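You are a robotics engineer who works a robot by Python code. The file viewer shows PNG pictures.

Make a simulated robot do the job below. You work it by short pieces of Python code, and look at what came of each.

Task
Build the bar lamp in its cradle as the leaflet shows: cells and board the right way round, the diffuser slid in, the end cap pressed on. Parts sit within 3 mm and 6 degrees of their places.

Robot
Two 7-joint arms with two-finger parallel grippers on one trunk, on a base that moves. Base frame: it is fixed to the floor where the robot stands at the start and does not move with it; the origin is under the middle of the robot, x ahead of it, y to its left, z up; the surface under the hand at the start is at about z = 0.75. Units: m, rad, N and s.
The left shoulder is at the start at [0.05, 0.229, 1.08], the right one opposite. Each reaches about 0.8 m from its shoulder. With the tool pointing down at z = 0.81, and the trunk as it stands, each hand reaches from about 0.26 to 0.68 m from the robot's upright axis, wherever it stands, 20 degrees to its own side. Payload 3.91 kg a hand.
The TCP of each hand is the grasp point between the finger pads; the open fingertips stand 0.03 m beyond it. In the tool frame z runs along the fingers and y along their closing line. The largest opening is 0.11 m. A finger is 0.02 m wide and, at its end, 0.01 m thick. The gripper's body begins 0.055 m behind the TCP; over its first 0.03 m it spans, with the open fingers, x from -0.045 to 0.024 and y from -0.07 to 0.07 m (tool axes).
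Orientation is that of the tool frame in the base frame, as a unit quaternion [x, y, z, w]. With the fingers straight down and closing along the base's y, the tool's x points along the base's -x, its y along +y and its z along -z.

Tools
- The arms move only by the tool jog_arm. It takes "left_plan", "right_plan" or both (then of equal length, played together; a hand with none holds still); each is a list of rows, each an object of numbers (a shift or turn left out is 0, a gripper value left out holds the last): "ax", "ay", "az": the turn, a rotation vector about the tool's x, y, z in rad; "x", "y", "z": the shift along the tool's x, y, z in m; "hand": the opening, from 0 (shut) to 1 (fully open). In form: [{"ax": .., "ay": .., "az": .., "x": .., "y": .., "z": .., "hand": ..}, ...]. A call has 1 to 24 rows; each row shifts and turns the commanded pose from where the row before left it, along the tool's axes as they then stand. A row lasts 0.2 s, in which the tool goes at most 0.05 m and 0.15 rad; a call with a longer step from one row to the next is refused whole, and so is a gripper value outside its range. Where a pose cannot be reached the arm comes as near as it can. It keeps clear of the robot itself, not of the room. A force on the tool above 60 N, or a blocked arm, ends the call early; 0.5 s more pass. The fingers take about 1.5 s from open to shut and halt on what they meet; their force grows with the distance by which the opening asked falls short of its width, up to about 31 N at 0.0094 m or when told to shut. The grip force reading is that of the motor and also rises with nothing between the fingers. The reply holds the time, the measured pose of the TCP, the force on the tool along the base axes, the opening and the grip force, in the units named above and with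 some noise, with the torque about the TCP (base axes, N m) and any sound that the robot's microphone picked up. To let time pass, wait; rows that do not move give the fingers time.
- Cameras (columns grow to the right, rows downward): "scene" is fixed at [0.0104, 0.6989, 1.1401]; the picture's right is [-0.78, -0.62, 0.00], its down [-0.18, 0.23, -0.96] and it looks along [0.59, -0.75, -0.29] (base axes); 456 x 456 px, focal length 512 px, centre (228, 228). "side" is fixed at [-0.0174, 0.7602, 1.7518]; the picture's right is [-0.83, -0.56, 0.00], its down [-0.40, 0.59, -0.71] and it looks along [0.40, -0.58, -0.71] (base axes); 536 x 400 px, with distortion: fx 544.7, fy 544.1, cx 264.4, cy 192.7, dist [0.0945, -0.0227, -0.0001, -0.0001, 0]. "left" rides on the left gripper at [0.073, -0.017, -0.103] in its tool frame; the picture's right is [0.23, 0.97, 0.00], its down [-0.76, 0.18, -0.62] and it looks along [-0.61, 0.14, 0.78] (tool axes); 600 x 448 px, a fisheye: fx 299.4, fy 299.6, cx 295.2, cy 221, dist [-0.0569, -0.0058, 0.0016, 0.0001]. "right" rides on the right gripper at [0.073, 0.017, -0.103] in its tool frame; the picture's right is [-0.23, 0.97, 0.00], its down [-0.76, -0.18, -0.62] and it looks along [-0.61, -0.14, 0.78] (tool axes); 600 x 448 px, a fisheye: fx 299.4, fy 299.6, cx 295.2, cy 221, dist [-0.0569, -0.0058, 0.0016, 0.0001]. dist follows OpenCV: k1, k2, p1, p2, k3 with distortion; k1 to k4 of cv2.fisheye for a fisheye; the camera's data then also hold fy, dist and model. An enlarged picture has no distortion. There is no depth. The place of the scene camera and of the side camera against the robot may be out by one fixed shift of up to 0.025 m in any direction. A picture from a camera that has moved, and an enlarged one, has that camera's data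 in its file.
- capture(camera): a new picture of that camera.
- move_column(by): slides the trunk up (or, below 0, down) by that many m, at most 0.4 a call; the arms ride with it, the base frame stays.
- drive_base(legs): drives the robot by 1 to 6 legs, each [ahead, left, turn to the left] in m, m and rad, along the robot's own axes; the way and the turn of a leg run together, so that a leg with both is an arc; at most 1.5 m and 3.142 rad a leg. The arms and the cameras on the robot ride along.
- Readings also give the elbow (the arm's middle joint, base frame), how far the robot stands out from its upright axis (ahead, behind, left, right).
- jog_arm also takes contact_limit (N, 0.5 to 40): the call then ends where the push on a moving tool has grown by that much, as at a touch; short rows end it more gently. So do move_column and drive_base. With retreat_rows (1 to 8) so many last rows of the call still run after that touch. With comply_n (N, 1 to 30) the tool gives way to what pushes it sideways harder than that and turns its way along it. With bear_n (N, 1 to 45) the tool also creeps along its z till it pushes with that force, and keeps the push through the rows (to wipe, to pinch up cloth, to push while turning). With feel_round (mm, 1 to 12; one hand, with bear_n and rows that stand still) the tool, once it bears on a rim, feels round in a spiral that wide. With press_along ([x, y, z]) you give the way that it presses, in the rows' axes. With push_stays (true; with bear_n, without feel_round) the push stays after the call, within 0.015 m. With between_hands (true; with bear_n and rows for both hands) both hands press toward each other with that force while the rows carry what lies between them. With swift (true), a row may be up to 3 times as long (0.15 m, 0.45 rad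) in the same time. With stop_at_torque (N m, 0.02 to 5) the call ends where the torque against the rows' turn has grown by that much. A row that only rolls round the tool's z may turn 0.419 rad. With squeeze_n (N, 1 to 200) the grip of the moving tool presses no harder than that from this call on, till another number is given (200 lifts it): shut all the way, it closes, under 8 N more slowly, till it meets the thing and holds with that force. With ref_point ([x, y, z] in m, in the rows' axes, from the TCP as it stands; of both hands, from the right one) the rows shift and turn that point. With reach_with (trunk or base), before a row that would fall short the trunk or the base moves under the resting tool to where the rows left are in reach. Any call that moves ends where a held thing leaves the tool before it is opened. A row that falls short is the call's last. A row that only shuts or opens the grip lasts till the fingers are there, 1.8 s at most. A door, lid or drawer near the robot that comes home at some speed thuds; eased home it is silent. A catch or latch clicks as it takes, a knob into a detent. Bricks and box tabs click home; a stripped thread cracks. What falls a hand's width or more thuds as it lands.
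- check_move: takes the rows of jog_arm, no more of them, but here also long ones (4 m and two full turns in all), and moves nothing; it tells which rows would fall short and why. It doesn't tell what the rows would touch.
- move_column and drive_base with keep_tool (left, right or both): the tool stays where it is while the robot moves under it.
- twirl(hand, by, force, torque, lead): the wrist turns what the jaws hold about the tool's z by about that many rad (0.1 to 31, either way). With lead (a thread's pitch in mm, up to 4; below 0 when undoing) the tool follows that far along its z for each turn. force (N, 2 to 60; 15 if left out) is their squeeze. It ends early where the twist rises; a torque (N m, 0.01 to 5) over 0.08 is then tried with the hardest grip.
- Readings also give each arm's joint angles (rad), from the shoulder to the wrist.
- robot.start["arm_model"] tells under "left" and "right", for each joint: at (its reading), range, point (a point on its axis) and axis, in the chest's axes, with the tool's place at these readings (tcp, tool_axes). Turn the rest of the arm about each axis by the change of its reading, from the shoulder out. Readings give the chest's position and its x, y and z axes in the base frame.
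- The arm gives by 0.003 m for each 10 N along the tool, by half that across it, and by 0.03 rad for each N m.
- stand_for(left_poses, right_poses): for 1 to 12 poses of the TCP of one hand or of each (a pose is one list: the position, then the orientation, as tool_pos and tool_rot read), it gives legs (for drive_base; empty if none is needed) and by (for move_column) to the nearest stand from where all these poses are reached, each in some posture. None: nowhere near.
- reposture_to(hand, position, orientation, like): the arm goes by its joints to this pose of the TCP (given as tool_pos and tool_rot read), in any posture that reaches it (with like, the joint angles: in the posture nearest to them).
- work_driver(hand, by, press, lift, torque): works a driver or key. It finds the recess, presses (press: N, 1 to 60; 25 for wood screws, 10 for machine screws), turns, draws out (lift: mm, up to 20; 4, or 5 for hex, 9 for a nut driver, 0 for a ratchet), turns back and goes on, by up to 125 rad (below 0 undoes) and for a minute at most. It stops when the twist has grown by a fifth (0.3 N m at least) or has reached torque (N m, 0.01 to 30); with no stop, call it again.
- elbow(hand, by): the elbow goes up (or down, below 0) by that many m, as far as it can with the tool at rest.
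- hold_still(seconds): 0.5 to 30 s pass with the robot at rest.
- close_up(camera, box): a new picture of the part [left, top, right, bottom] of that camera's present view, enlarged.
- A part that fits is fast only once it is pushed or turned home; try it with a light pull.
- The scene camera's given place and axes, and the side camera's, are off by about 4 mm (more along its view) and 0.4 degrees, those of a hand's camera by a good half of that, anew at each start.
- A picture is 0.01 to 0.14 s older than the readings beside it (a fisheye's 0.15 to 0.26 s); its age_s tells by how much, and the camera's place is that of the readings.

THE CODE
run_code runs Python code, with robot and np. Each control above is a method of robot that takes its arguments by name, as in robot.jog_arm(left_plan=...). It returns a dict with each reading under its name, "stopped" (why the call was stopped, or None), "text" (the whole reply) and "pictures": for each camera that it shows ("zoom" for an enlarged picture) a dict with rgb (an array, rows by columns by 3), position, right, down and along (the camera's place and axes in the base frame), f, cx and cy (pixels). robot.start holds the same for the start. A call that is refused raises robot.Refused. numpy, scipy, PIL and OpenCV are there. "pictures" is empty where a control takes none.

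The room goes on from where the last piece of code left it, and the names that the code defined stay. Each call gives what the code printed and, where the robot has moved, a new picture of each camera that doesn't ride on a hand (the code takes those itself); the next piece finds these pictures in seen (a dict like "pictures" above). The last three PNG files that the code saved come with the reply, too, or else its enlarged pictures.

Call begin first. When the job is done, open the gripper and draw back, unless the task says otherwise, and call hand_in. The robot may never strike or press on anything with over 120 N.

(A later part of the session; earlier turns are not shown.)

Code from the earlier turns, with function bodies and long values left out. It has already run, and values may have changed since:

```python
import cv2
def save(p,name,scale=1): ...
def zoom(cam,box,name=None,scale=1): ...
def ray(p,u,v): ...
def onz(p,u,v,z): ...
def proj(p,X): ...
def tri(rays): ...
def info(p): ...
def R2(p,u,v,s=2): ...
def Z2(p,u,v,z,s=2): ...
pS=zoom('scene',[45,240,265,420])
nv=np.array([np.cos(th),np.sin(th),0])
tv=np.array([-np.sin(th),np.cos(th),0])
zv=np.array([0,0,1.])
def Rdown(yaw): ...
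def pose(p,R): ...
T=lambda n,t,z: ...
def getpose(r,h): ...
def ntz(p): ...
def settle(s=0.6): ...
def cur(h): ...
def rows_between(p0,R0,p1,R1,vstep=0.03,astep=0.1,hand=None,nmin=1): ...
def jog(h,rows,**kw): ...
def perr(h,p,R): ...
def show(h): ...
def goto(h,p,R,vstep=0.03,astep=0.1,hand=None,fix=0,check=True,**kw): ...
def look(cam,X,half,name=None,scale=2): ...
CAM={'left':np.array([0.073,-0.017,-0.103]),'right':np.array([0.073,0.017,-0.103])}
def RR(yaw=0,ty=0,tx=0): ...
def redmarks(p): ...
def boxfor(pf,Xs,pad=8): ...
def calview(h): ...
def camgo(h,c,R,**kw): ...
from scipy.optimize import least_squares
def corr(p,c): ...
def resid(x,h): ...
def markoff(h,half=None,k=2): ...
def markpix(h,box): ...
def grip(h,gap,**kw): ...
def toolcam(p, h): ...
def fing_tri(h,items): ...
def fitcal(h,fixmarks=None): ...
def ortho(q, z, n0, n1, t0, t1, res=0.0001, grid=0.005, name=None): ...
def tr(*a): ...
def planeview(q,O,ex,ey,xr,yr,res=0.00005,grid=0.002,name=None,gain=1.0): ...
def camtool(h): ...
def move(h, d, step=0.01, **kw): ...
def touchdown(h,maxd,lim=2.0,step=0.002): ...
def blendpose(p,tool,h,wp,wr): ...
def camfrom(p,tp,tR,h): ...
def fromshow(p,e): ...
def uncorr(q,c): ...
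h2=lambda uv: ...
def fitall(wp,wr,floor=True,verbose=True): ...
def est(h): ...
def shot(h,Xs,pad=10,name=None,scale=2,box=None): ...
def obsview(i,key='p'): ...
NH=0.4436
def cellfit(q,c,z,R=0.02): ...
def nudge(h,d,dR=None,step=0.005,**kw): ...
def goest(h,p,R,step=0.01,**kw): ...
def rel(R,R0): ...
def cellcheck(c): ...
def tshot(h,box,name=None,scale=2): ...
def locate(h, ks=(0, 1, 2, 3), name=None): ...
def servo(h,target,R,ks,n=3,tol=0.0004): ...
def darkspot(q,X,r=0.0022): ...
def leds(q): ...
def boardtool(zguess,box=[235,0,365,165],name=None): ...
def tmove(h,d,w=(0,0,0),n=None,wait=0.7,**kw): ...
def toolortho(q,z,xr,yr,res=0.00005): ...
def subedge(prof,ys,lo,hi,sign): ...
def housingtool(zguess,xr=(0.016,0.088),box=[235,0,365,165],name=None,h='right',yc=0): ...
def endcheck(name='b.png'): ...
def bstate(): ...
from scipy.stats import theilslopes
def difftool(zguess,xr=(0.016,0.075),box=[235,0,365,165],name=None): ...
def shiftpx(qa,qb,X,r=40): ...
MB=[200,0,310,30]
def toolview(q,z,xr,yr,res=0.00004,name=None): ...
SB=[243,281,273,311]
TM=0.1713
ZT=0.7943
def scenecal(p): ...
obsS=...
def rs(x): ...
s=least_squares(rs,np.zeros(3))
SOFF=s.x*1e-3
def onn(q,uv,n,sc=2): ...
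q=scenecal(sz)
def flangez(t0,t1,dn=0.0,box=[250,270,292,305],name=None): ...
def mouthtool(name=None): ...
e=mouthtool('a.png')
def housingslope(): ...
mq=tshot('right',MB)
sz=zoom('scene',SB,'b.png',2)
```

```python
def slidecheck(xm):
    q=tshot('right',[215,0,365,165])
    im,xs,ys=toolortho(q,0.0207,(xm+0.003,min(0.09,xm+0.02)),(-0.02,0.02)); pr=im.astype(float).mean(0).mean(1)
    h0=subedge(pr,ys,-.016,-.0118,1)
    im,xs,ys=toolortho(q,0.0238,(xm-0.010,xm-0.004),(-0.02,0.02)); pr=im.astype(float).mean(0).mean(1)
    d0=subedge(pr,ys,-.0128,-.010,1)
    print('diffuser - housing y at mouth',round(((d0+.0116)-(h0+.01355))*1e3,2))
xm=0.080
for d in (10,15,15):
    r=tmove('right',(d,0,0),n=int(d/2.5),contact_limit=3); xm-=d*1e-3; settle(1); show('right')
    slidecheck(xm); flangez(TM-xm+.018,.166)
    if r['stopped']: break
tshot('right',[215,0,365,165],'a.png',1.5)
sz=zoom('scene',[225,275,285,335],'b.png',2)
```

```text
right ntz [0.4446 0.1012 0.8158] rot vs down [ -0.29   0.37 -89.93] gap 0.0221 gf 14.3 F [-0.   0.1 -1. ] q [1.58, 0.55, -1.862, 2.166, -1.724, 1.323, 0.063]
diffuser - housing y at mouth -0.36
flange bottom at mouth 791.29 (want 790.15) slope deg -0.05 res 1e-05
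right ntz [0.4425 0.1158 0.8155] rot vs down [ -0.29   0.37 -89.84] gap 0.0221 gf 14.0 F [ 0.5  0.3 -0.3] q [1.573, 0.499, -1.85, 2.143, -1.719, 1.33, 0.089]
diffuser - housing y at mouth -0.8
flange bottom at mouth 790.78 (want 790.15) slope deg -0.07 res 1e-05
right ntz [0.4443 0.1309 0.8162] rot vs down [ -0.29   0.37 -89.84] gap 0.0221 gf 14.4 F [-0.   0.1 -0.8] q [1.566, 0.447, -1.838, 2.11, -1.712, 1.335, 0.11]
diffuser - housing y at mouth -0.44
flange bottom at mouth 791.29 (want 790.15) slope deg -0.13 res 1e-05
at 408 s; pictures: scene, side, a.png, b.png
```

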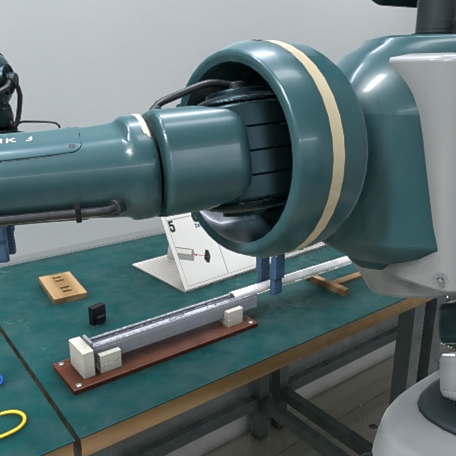

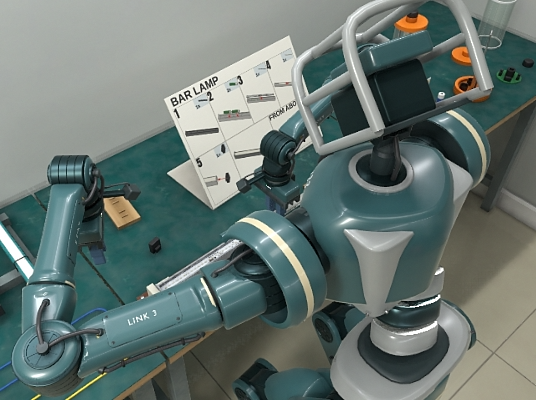

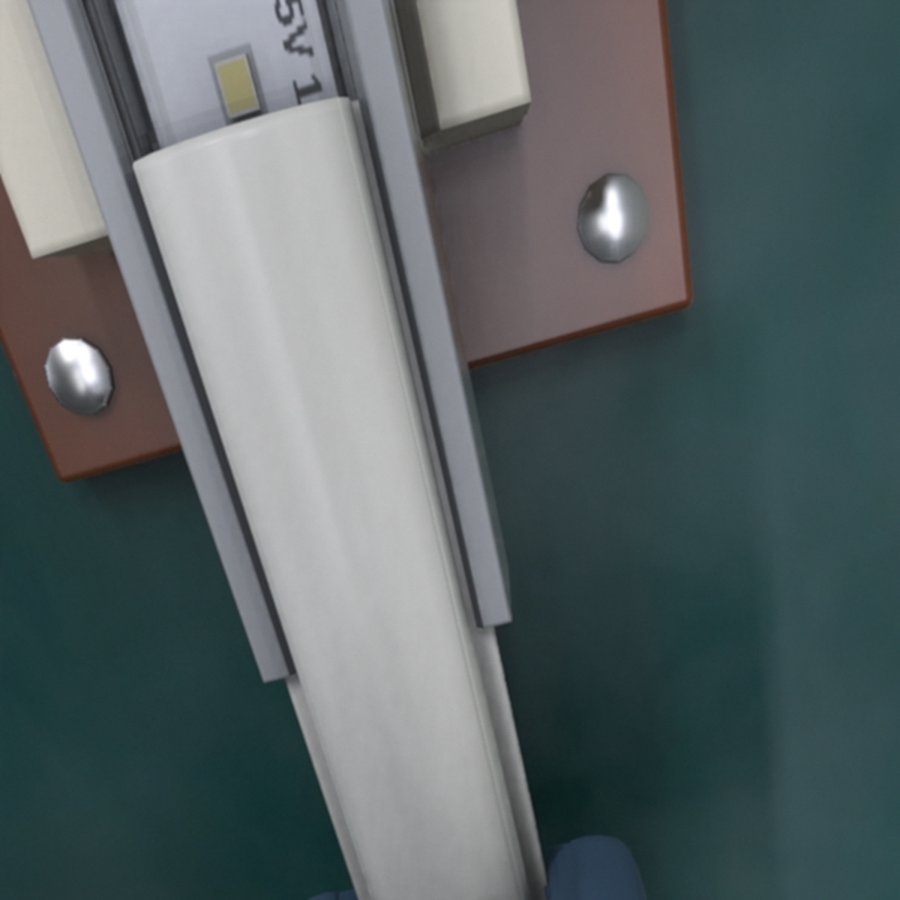

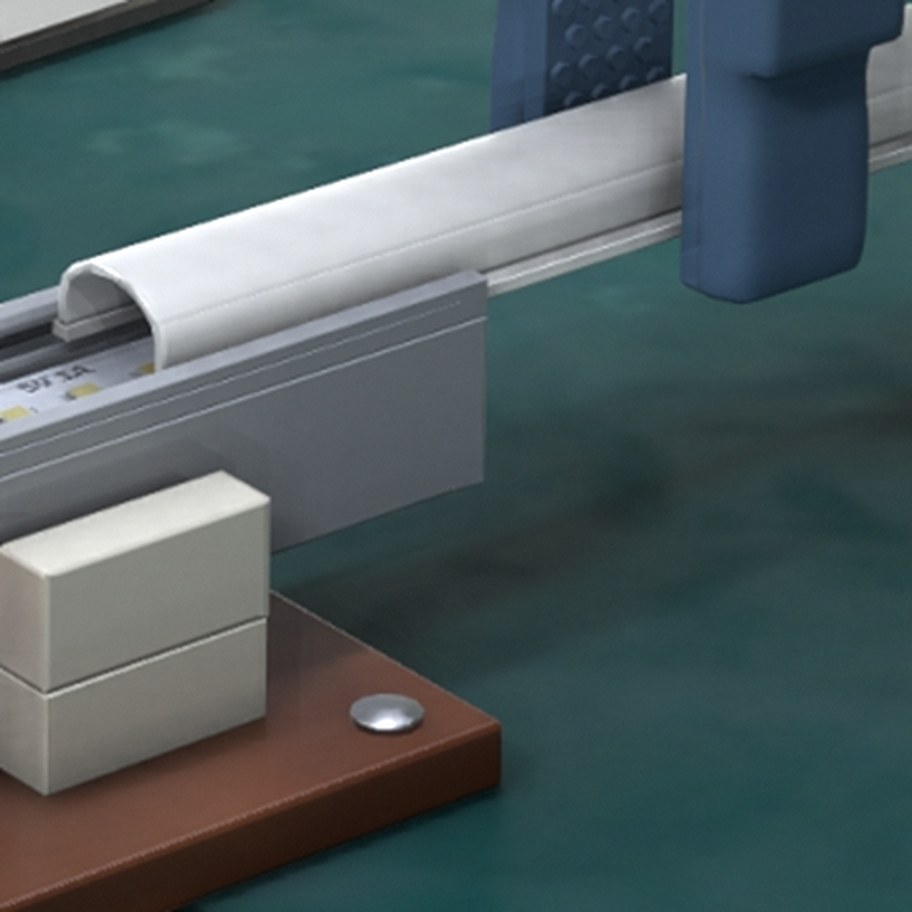

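```python
tmove('right',(0,0.3,1.1)); slidecheck(xm); flangez(TM-xm+.018,.166); housingslope()
r=tmove('right',(22,0,0),n=9,contact_limit=3); xm-=0.022; settle(1); show('right'); housingslope()
tshot('right',[215,0,365,165],'a.png',1.5)
sz=zoom('scene',[215,265,295,345],'b.png',2)
```

```text
diffuser - housing y at mouth -0.35
flange bottom at mouth 790.22 (want 790.15) slope deg -0.12 res 1e-05
housing top at mouth 794.34 slope -0.24
right ntz [0.4441 0.1539 0.8137] rot vs down [ -0.29   0.37 -89.84] gap 0.0221 gf 13.9 F [-0.6 -0.2  0.6] q [1.552, 0.37, -1.824, 2.058, -1.707, 1.342, 0.134]
housing top at mouth 794.22 slope -0.15
at 413 s; pictures: scene, side, a.png, b.png
```

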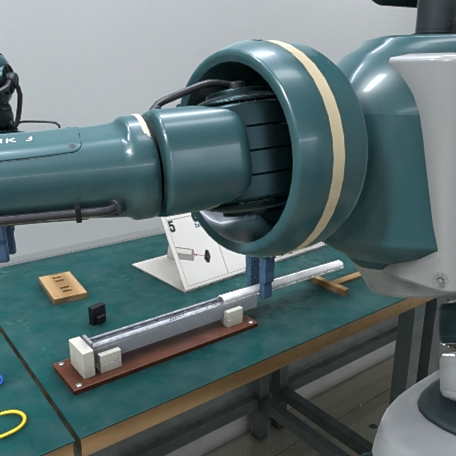

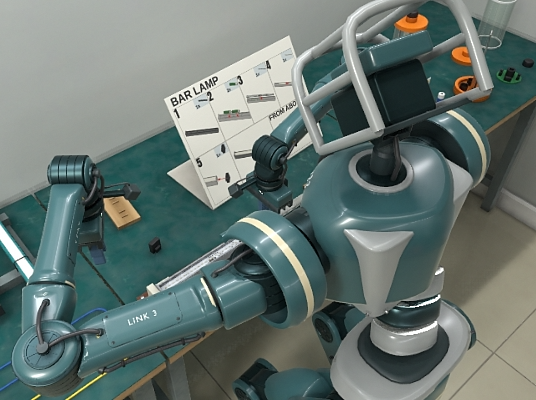

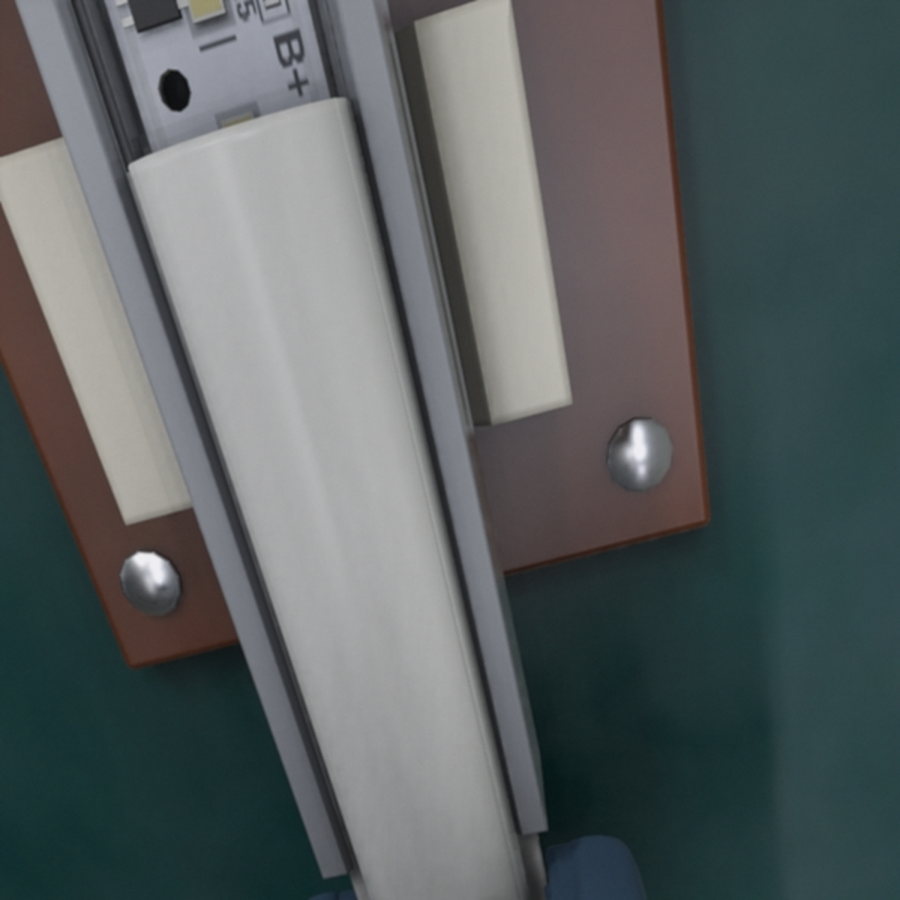

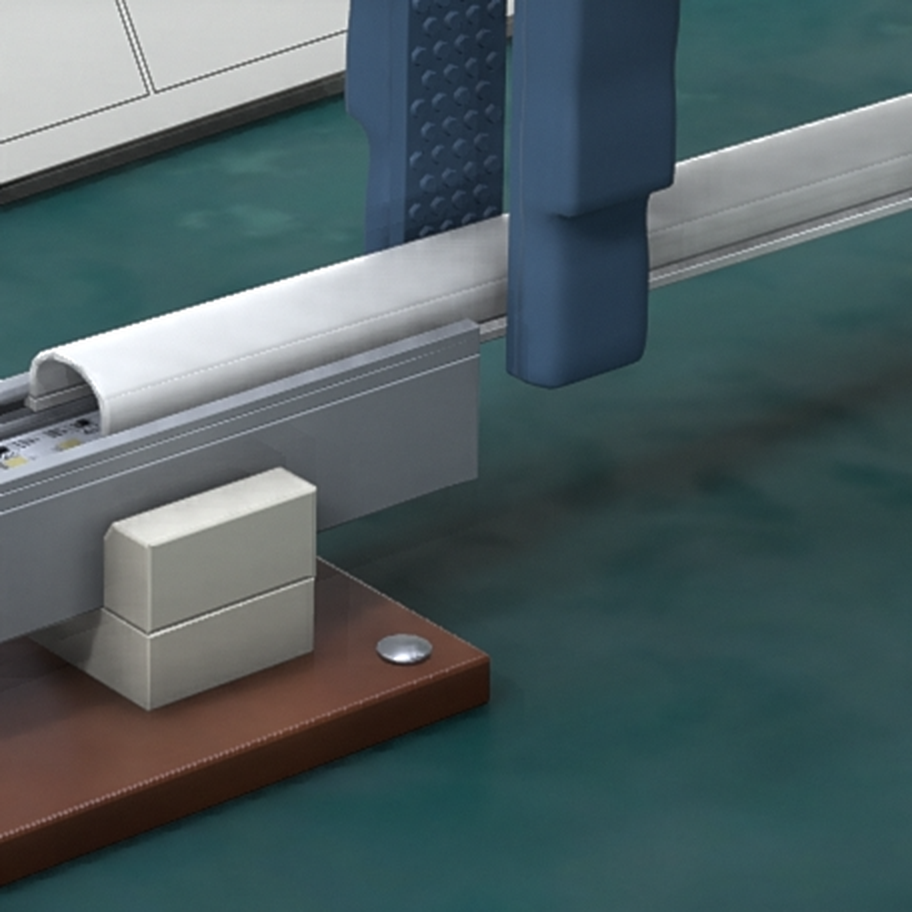

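```python
grip('right',0.036); settle()
tmove('right',(0,0,-35),n=5)
sz=zoom('scene',[215,235,355,345],'b.png',2)
goto('right',T(NH,-.075,.86),RR(270))
grip('right',0.003)
goest('right',T(NH,-.075,.816),RR(270)); show('right')
tq=tshot('right',[215,0,365,200],'a.png',1.5)
toolview(tq,0.029,(0.05,0.0),(-0.025,0.025),res=0.00006,name='c.png')
```

```text
right ntz [ 0.4429 -0.0746  0.8174] rot vs down [ -0.25   0.05 -89.84] gap 0.005 gf 0.1 F [-0.1 -0.9 -0.8] q [1.573, 1.201, -1.881, 2.293, -1.775, 1.34, -0.456]
at 424 s; pictures: scene, side, b.png, a.png, c.png
```

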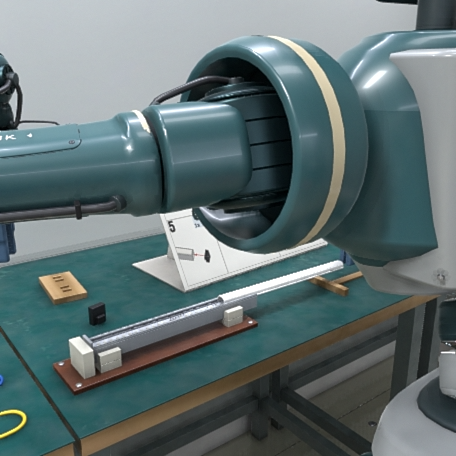

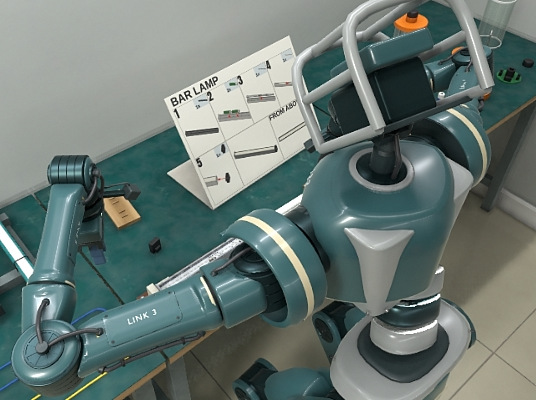

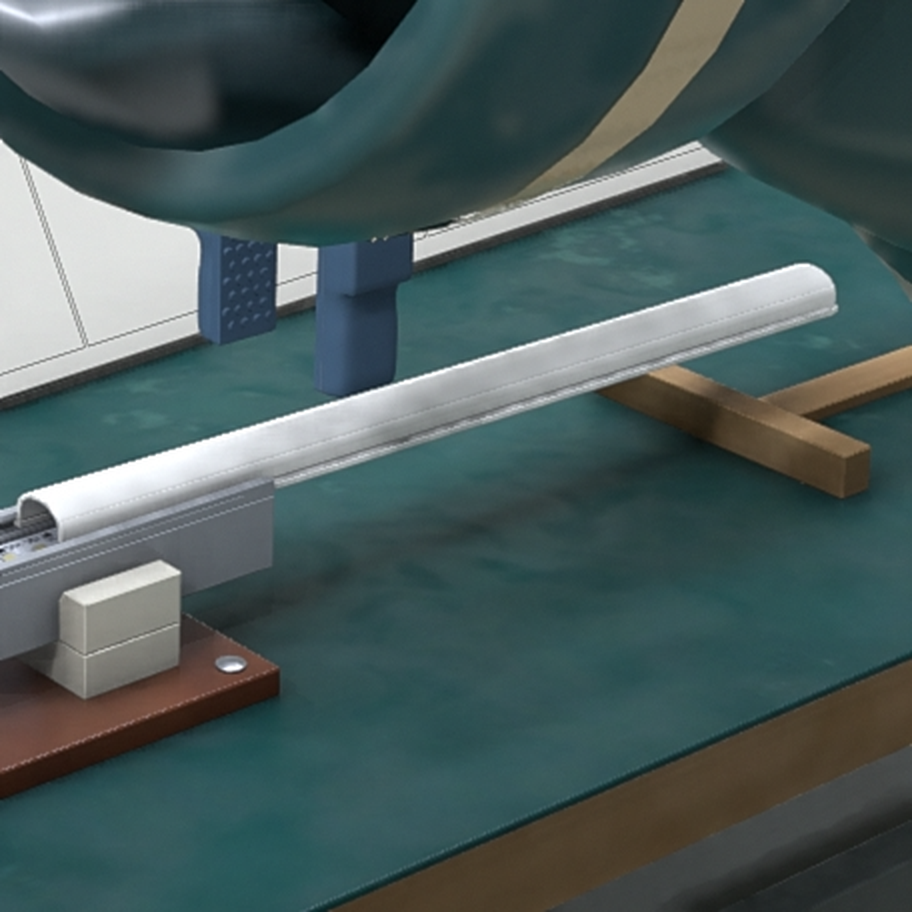

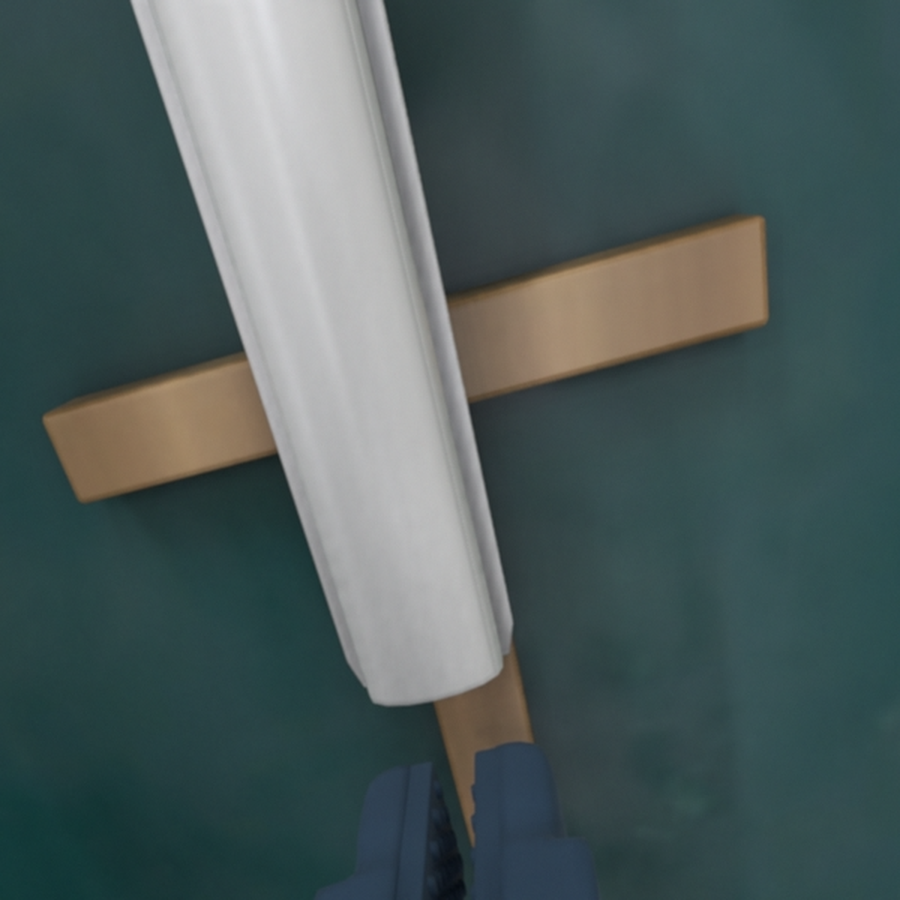

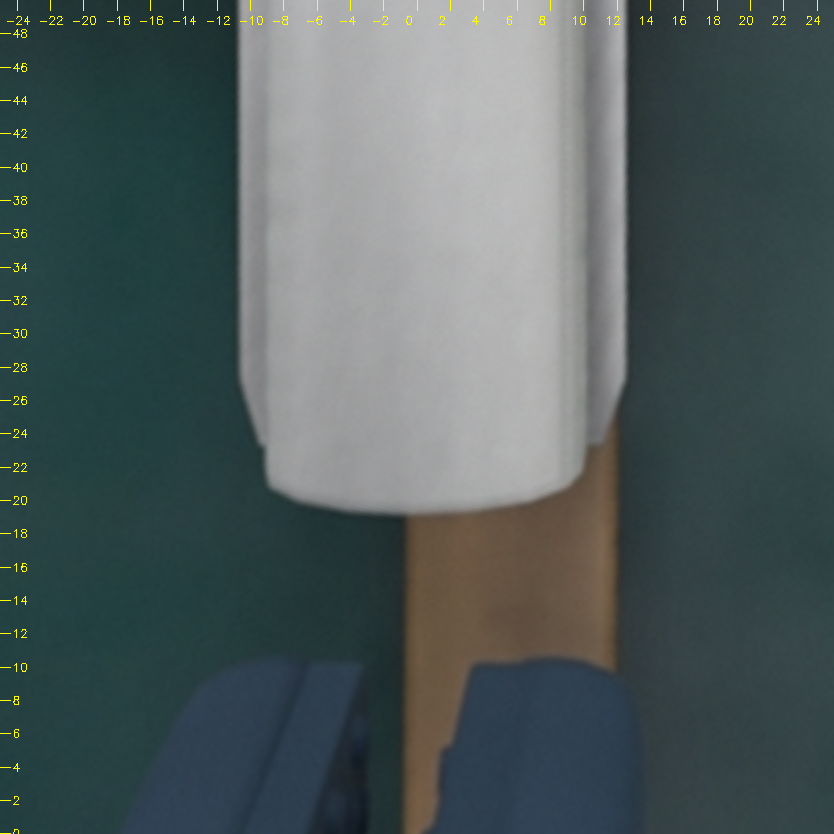

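```python
nudge('right',(0.0009,0.008,0))
for d,dz in ((0.05,0.001),(0.06,0.002),(0.06,0.001)):
    p0,R0=est('right'); tgt=ntz(p0)+np.array([0,d,dz]); tgt[0]=NH
    r=goest('right',T(*tgt),R0,step=0.004,contact_limit=4); show('right')
    if r['stopped']: break
tq=tshot('right',[215,0,365,200],'a.png',1.5)
sz=zoom('scene',[95,225,305,385],'b.png',2)
```

```text
right ntz [ 0.4455 -0.0164  0.8191] rot vs down [ -0.25   0.05 -89.84] gap 0.005 gf 0.0 F [-0.6  0.6 -0.1] q [1.529, 0.997, -1.82, 2.288, -1.775, 1.374, -0.257]
right ntz [0.4439 0.0431 0.8206] rot vs down [ -0.25   0.05 -89.84] gap 0.005 gf 0.0 F [ 0.4 -0.2  0.5] q [1.503, 0.777, -1.796, 2.25, -1.778, 1.391, -0.077]
right ntz [0.4423 0.1023 0.8233] rot vs down [ -0.25   0.05 -89.84] gap 0.005 gf 0.1 F [0.2 0.4 0. ] q [1.51, 0.559, -1.777, 2.168, -1.745, 1.405, 0.058]
at 440 s; pictures: scene, side, a.png, b.png
```

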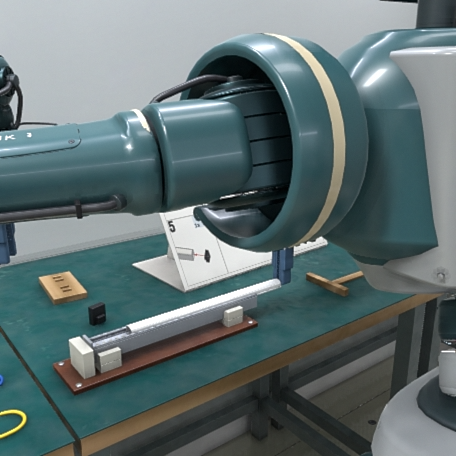

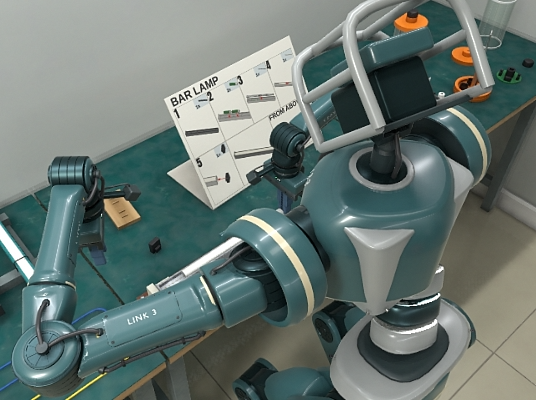

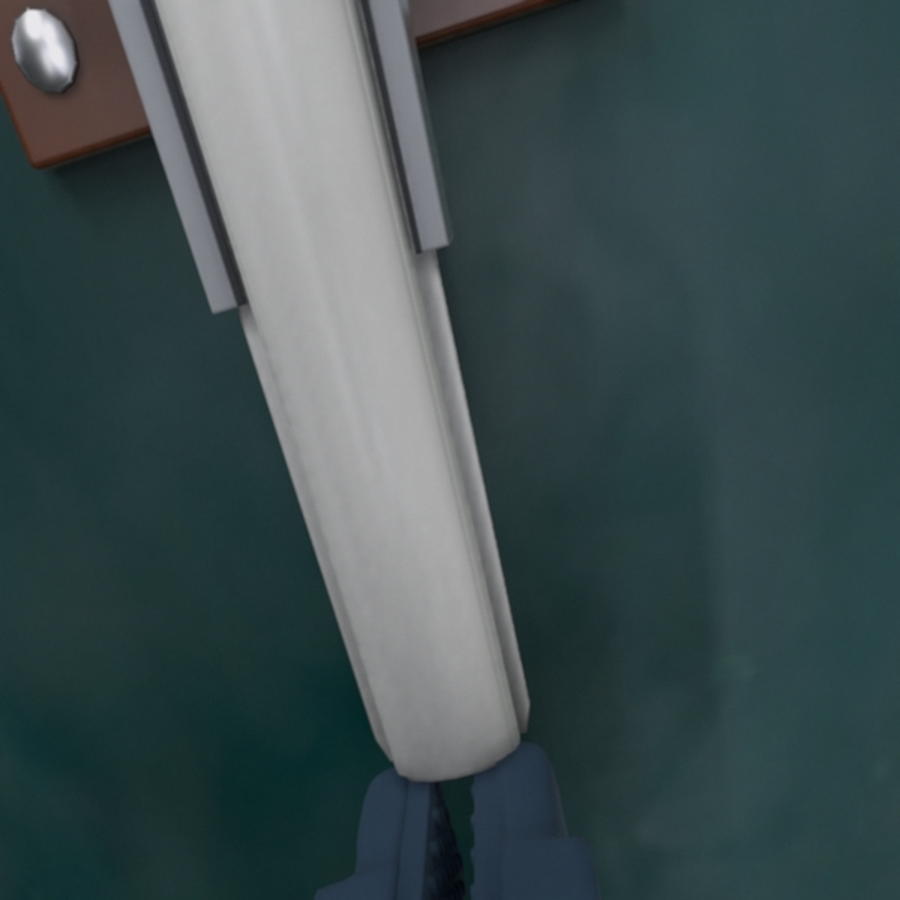

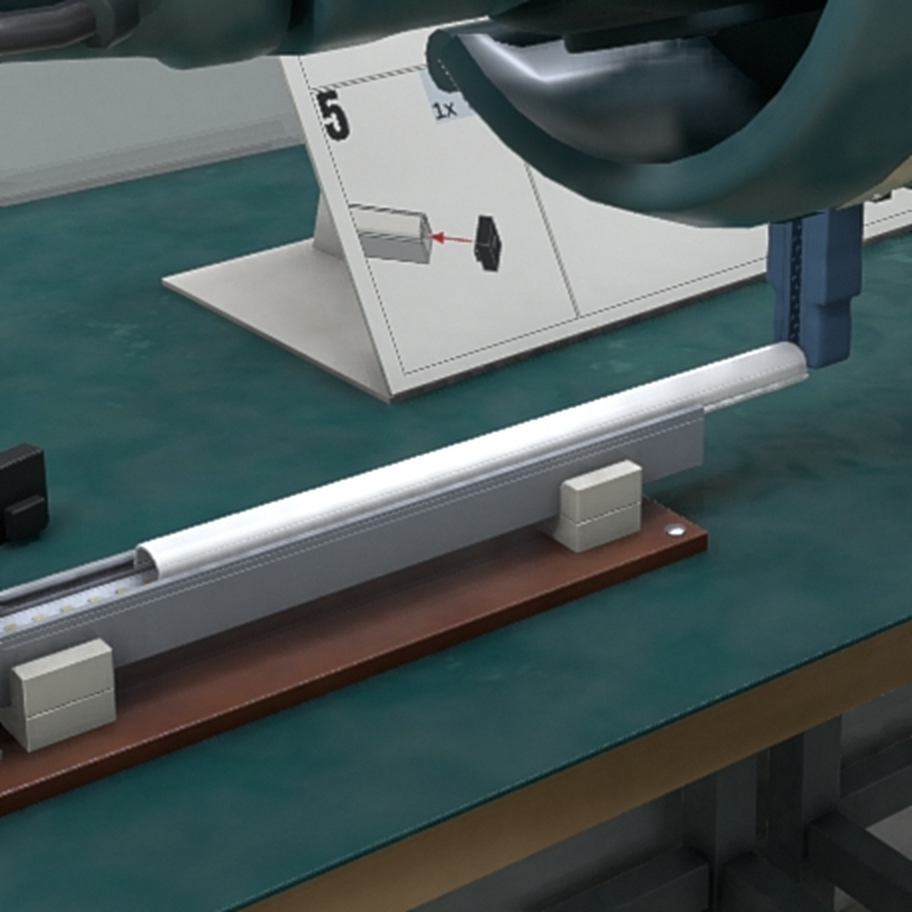

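```python
nudge('right',(0,-0.002,0))
p0,R0=est('right'); goest('right',T(NH,ntz(p0)[1],.8258),R0)
r=goest('right',T(NH,.152,.8258),R0,step=0.004,contact_limit=3); show('right'); print(ntz(est('right')[0]))
if not r['stopped']:
    r=nudge('right',(0,0.015,0),step=0.001,contact_limit=3); show('right'); print(ntz(est('right')[0]))
sz=zoom('scene',[225,275,285,335],'a.png',2)
sz=zoom('scene',[62,320,122,380],'b.png',2)
```

```text
right ntz [0.4421 0.1527 0.8251] rot vs down [ -0.25   0.05 -89.84] gap 0.005 gf 0.1 F [ 0.2 -0.5  0.1] q [1.494, 0.389, -1.747, 2.07, -1.728, 1.426, 0.126]
[0.4431 0.1525 0.8247]
STOPPED: stopped in row 13 (right hand): the force on the tool changed by as much as was asked; the commanded pose now lies on the row's line, as far along as the tool got
right ntz [0.4437 0.1625 0.8257] rot vs down [ -0.25   0.05 -89.84] gap 0.005 gf 0.1 F [-0.4 -0.4  0.2] q [1.492, 0.353, -1.74, 2.047, -1.724, 1.429, 0.14]
[0.4428 0.163  0.8245]
at 450 s; pictures: scene, side, a.png, b.png
```

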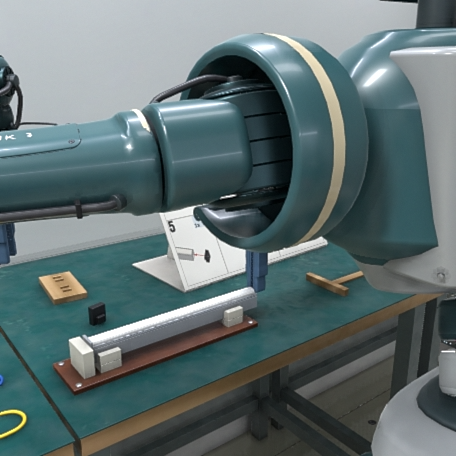

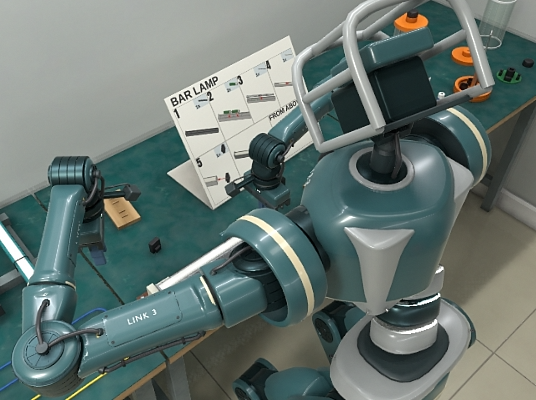

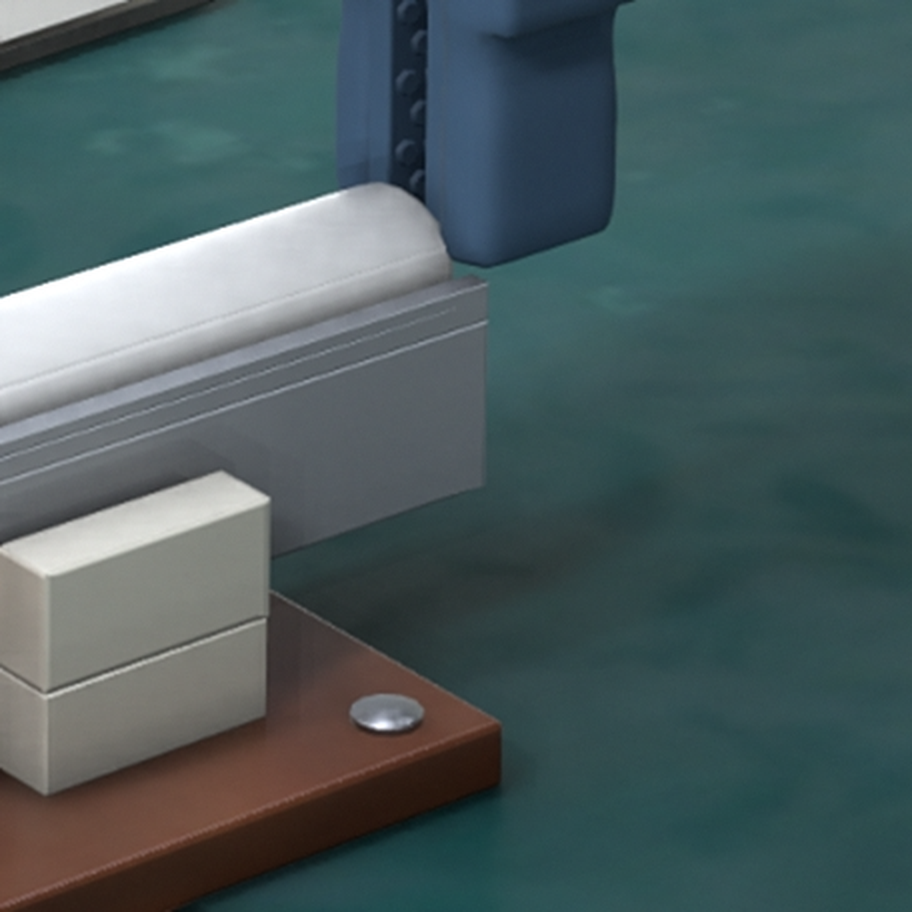

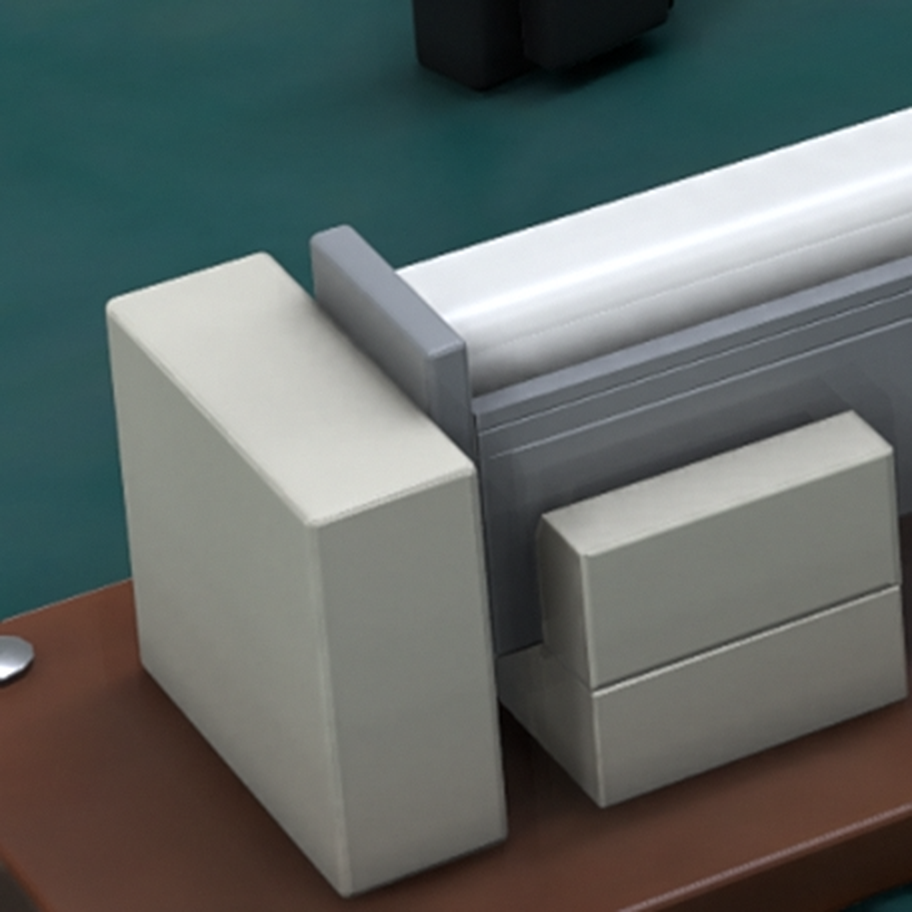

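```python
nudge('right',(0,-0.02,0)); nudge('right',(0,-0.01,0.04),step=0.01)
grip('right',0.09)
goto('right',T(.46,.10,.89),RR(340))
goto('right',T(.46,.10,.89),RR(60,-20))
goto('right',T(.465,.11,.83),RR(70,-30)); show('right')
mouthD=shot('right',[T(.428,.17,.768),T(.46,.17,.805),T(.46,.17,.768),T(.428,.17,.805)],6)
planeview(mouthD,T(0,TM,0),nv,zv,(.424,.464),(.808,.766),res=0.00004,name='a.png',gain=1.3)
goto('right',T(.46,.06,.90),RR(50,-10))
R=RR(90,15); c=T(.4436,.459,1.02)
goto('left',c-R.apply(CAM['left']),R)
q=shot('left',[T(.425,.43,.80),T(.462,.475,.80),T(.425,.475,.80),T(.462,.43,.80)],6)
ortho(q,.80,.424,.464,.425,.47,0.00005,name='b.png')
```

```text
right ntz [0.4651 0.1088 0.831 ] rot vs down [  0.4  -29.92  70.11] gap 0.0899 gf 0.1 F [ 0.2 -0.   0.2] q [1.419, 0.883, -1.728, 2.309, -1.962, 0.927, -2.862]
at 470 s; pictures: scene, side, a.png, b.png
```

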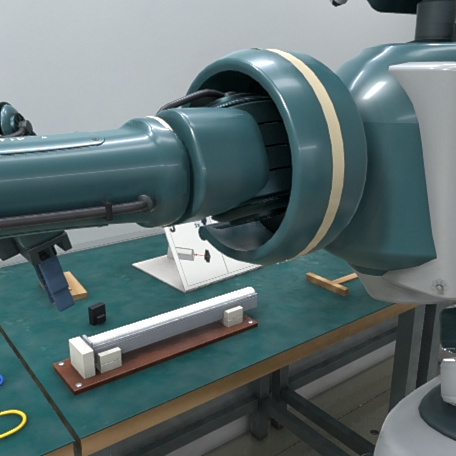

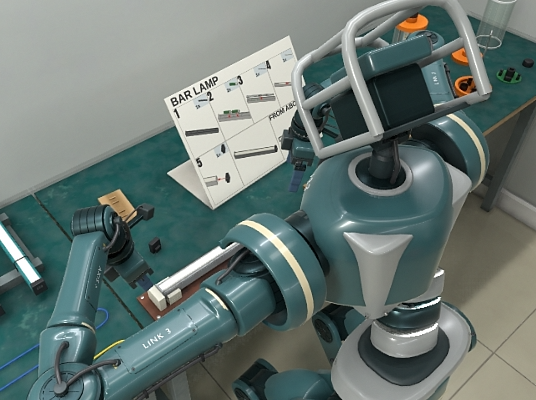

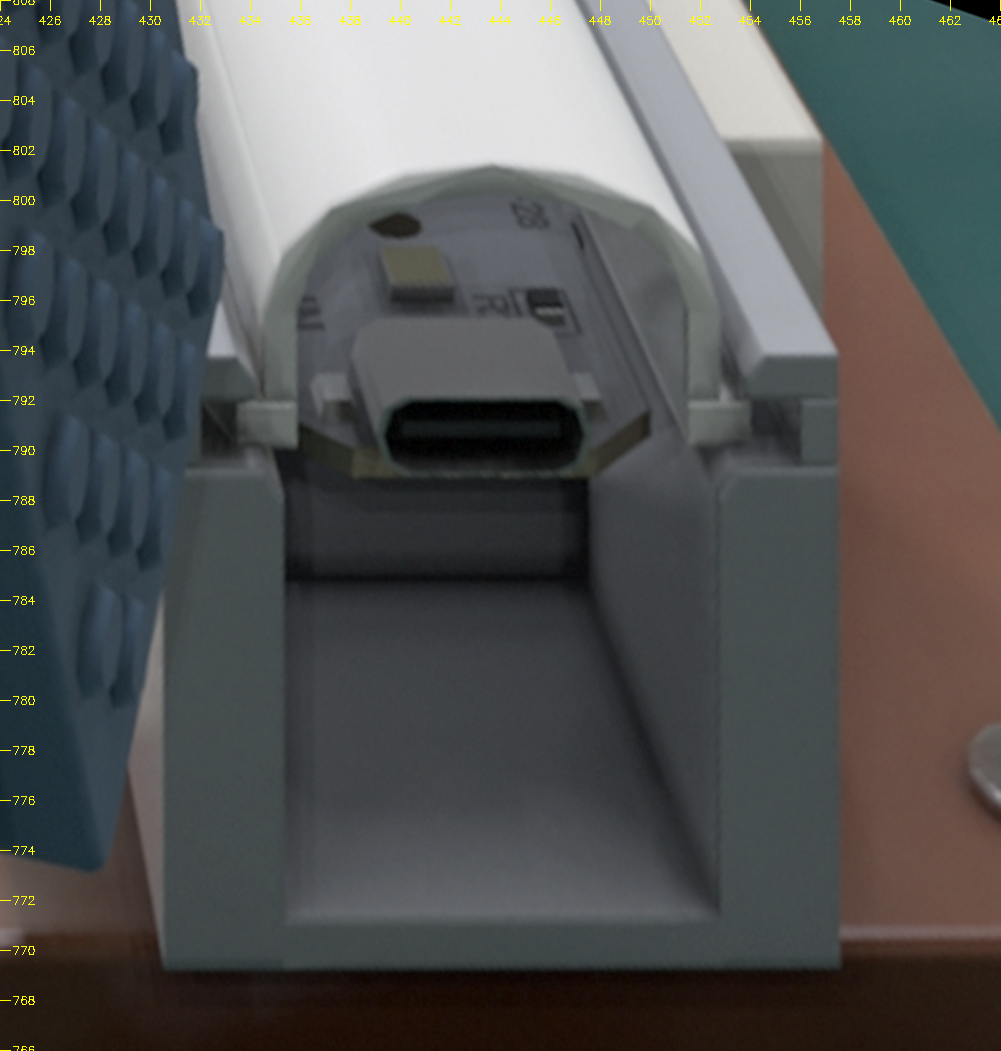

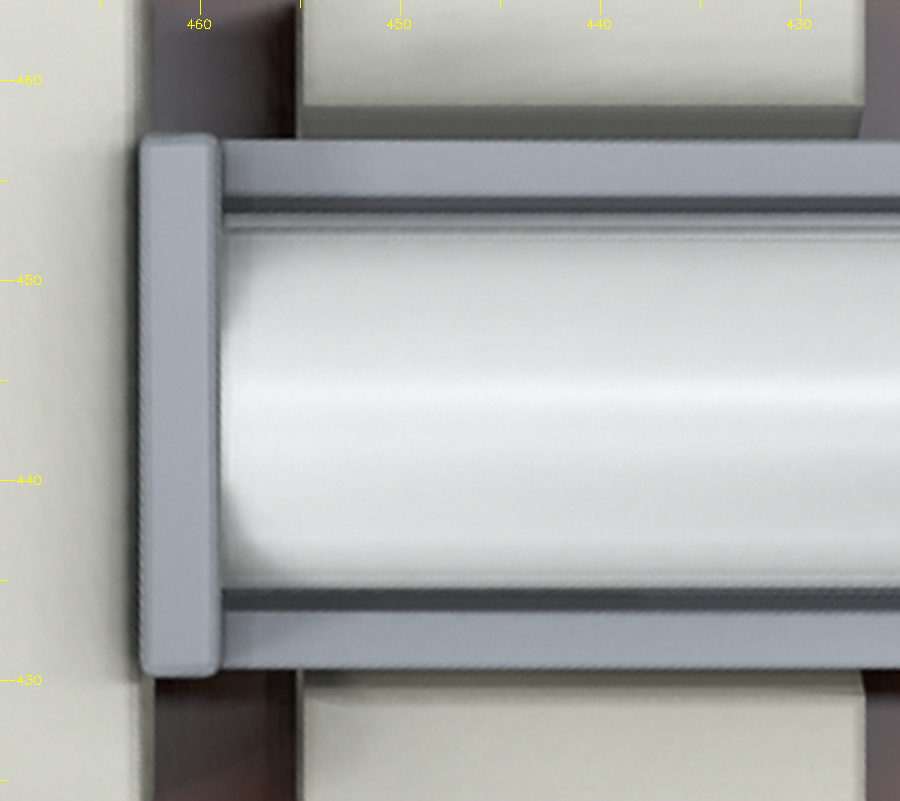

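```python
goto('left',T(.50,.45,.90),RR(20))
grip('left',0.07)
CX=[T(.560,.375,.75),T(.595,.41,.785),T(.560,.41,.75),T(.595,.375,.785)]
goto('left',T(.565,.41,.84),RR(-12,-25)); show('left')
capF=shot('left',CX,5,'a.png',2)
goto('left',T(.65,.40,.87),RR(-12,5)); show('left')
capT=shot('left',CX,5,'b.png',2)
print(ntz(capF['position']),ntz(capT['position']))
```

```text
left ntz [0.5668 0.4105 0.8396] rot vs down [  0.11 -24.79 -12.2 ] gap 0.0705 gf 0.0 F [0.3 0.5 0.1] q [1.08, 1.068, -1.255, 2.145, -2.155, 1.307, -2.278]
left ntz [0.6485 0.3989 0.8692] rot vs down [ -0.24   5.01 -11.94] gap 0.0705 gf 0.1 F [ 0.2 -0.4  0.3] q [1.337, 0.62, -1.271, 1.374, -1.745, 1.761, -2.63]
[0.4545 0.4159 0.9019] [0.5828 0.3954 0.9789]
at 480 s; pictures: scene, side, a.png, b.png
```

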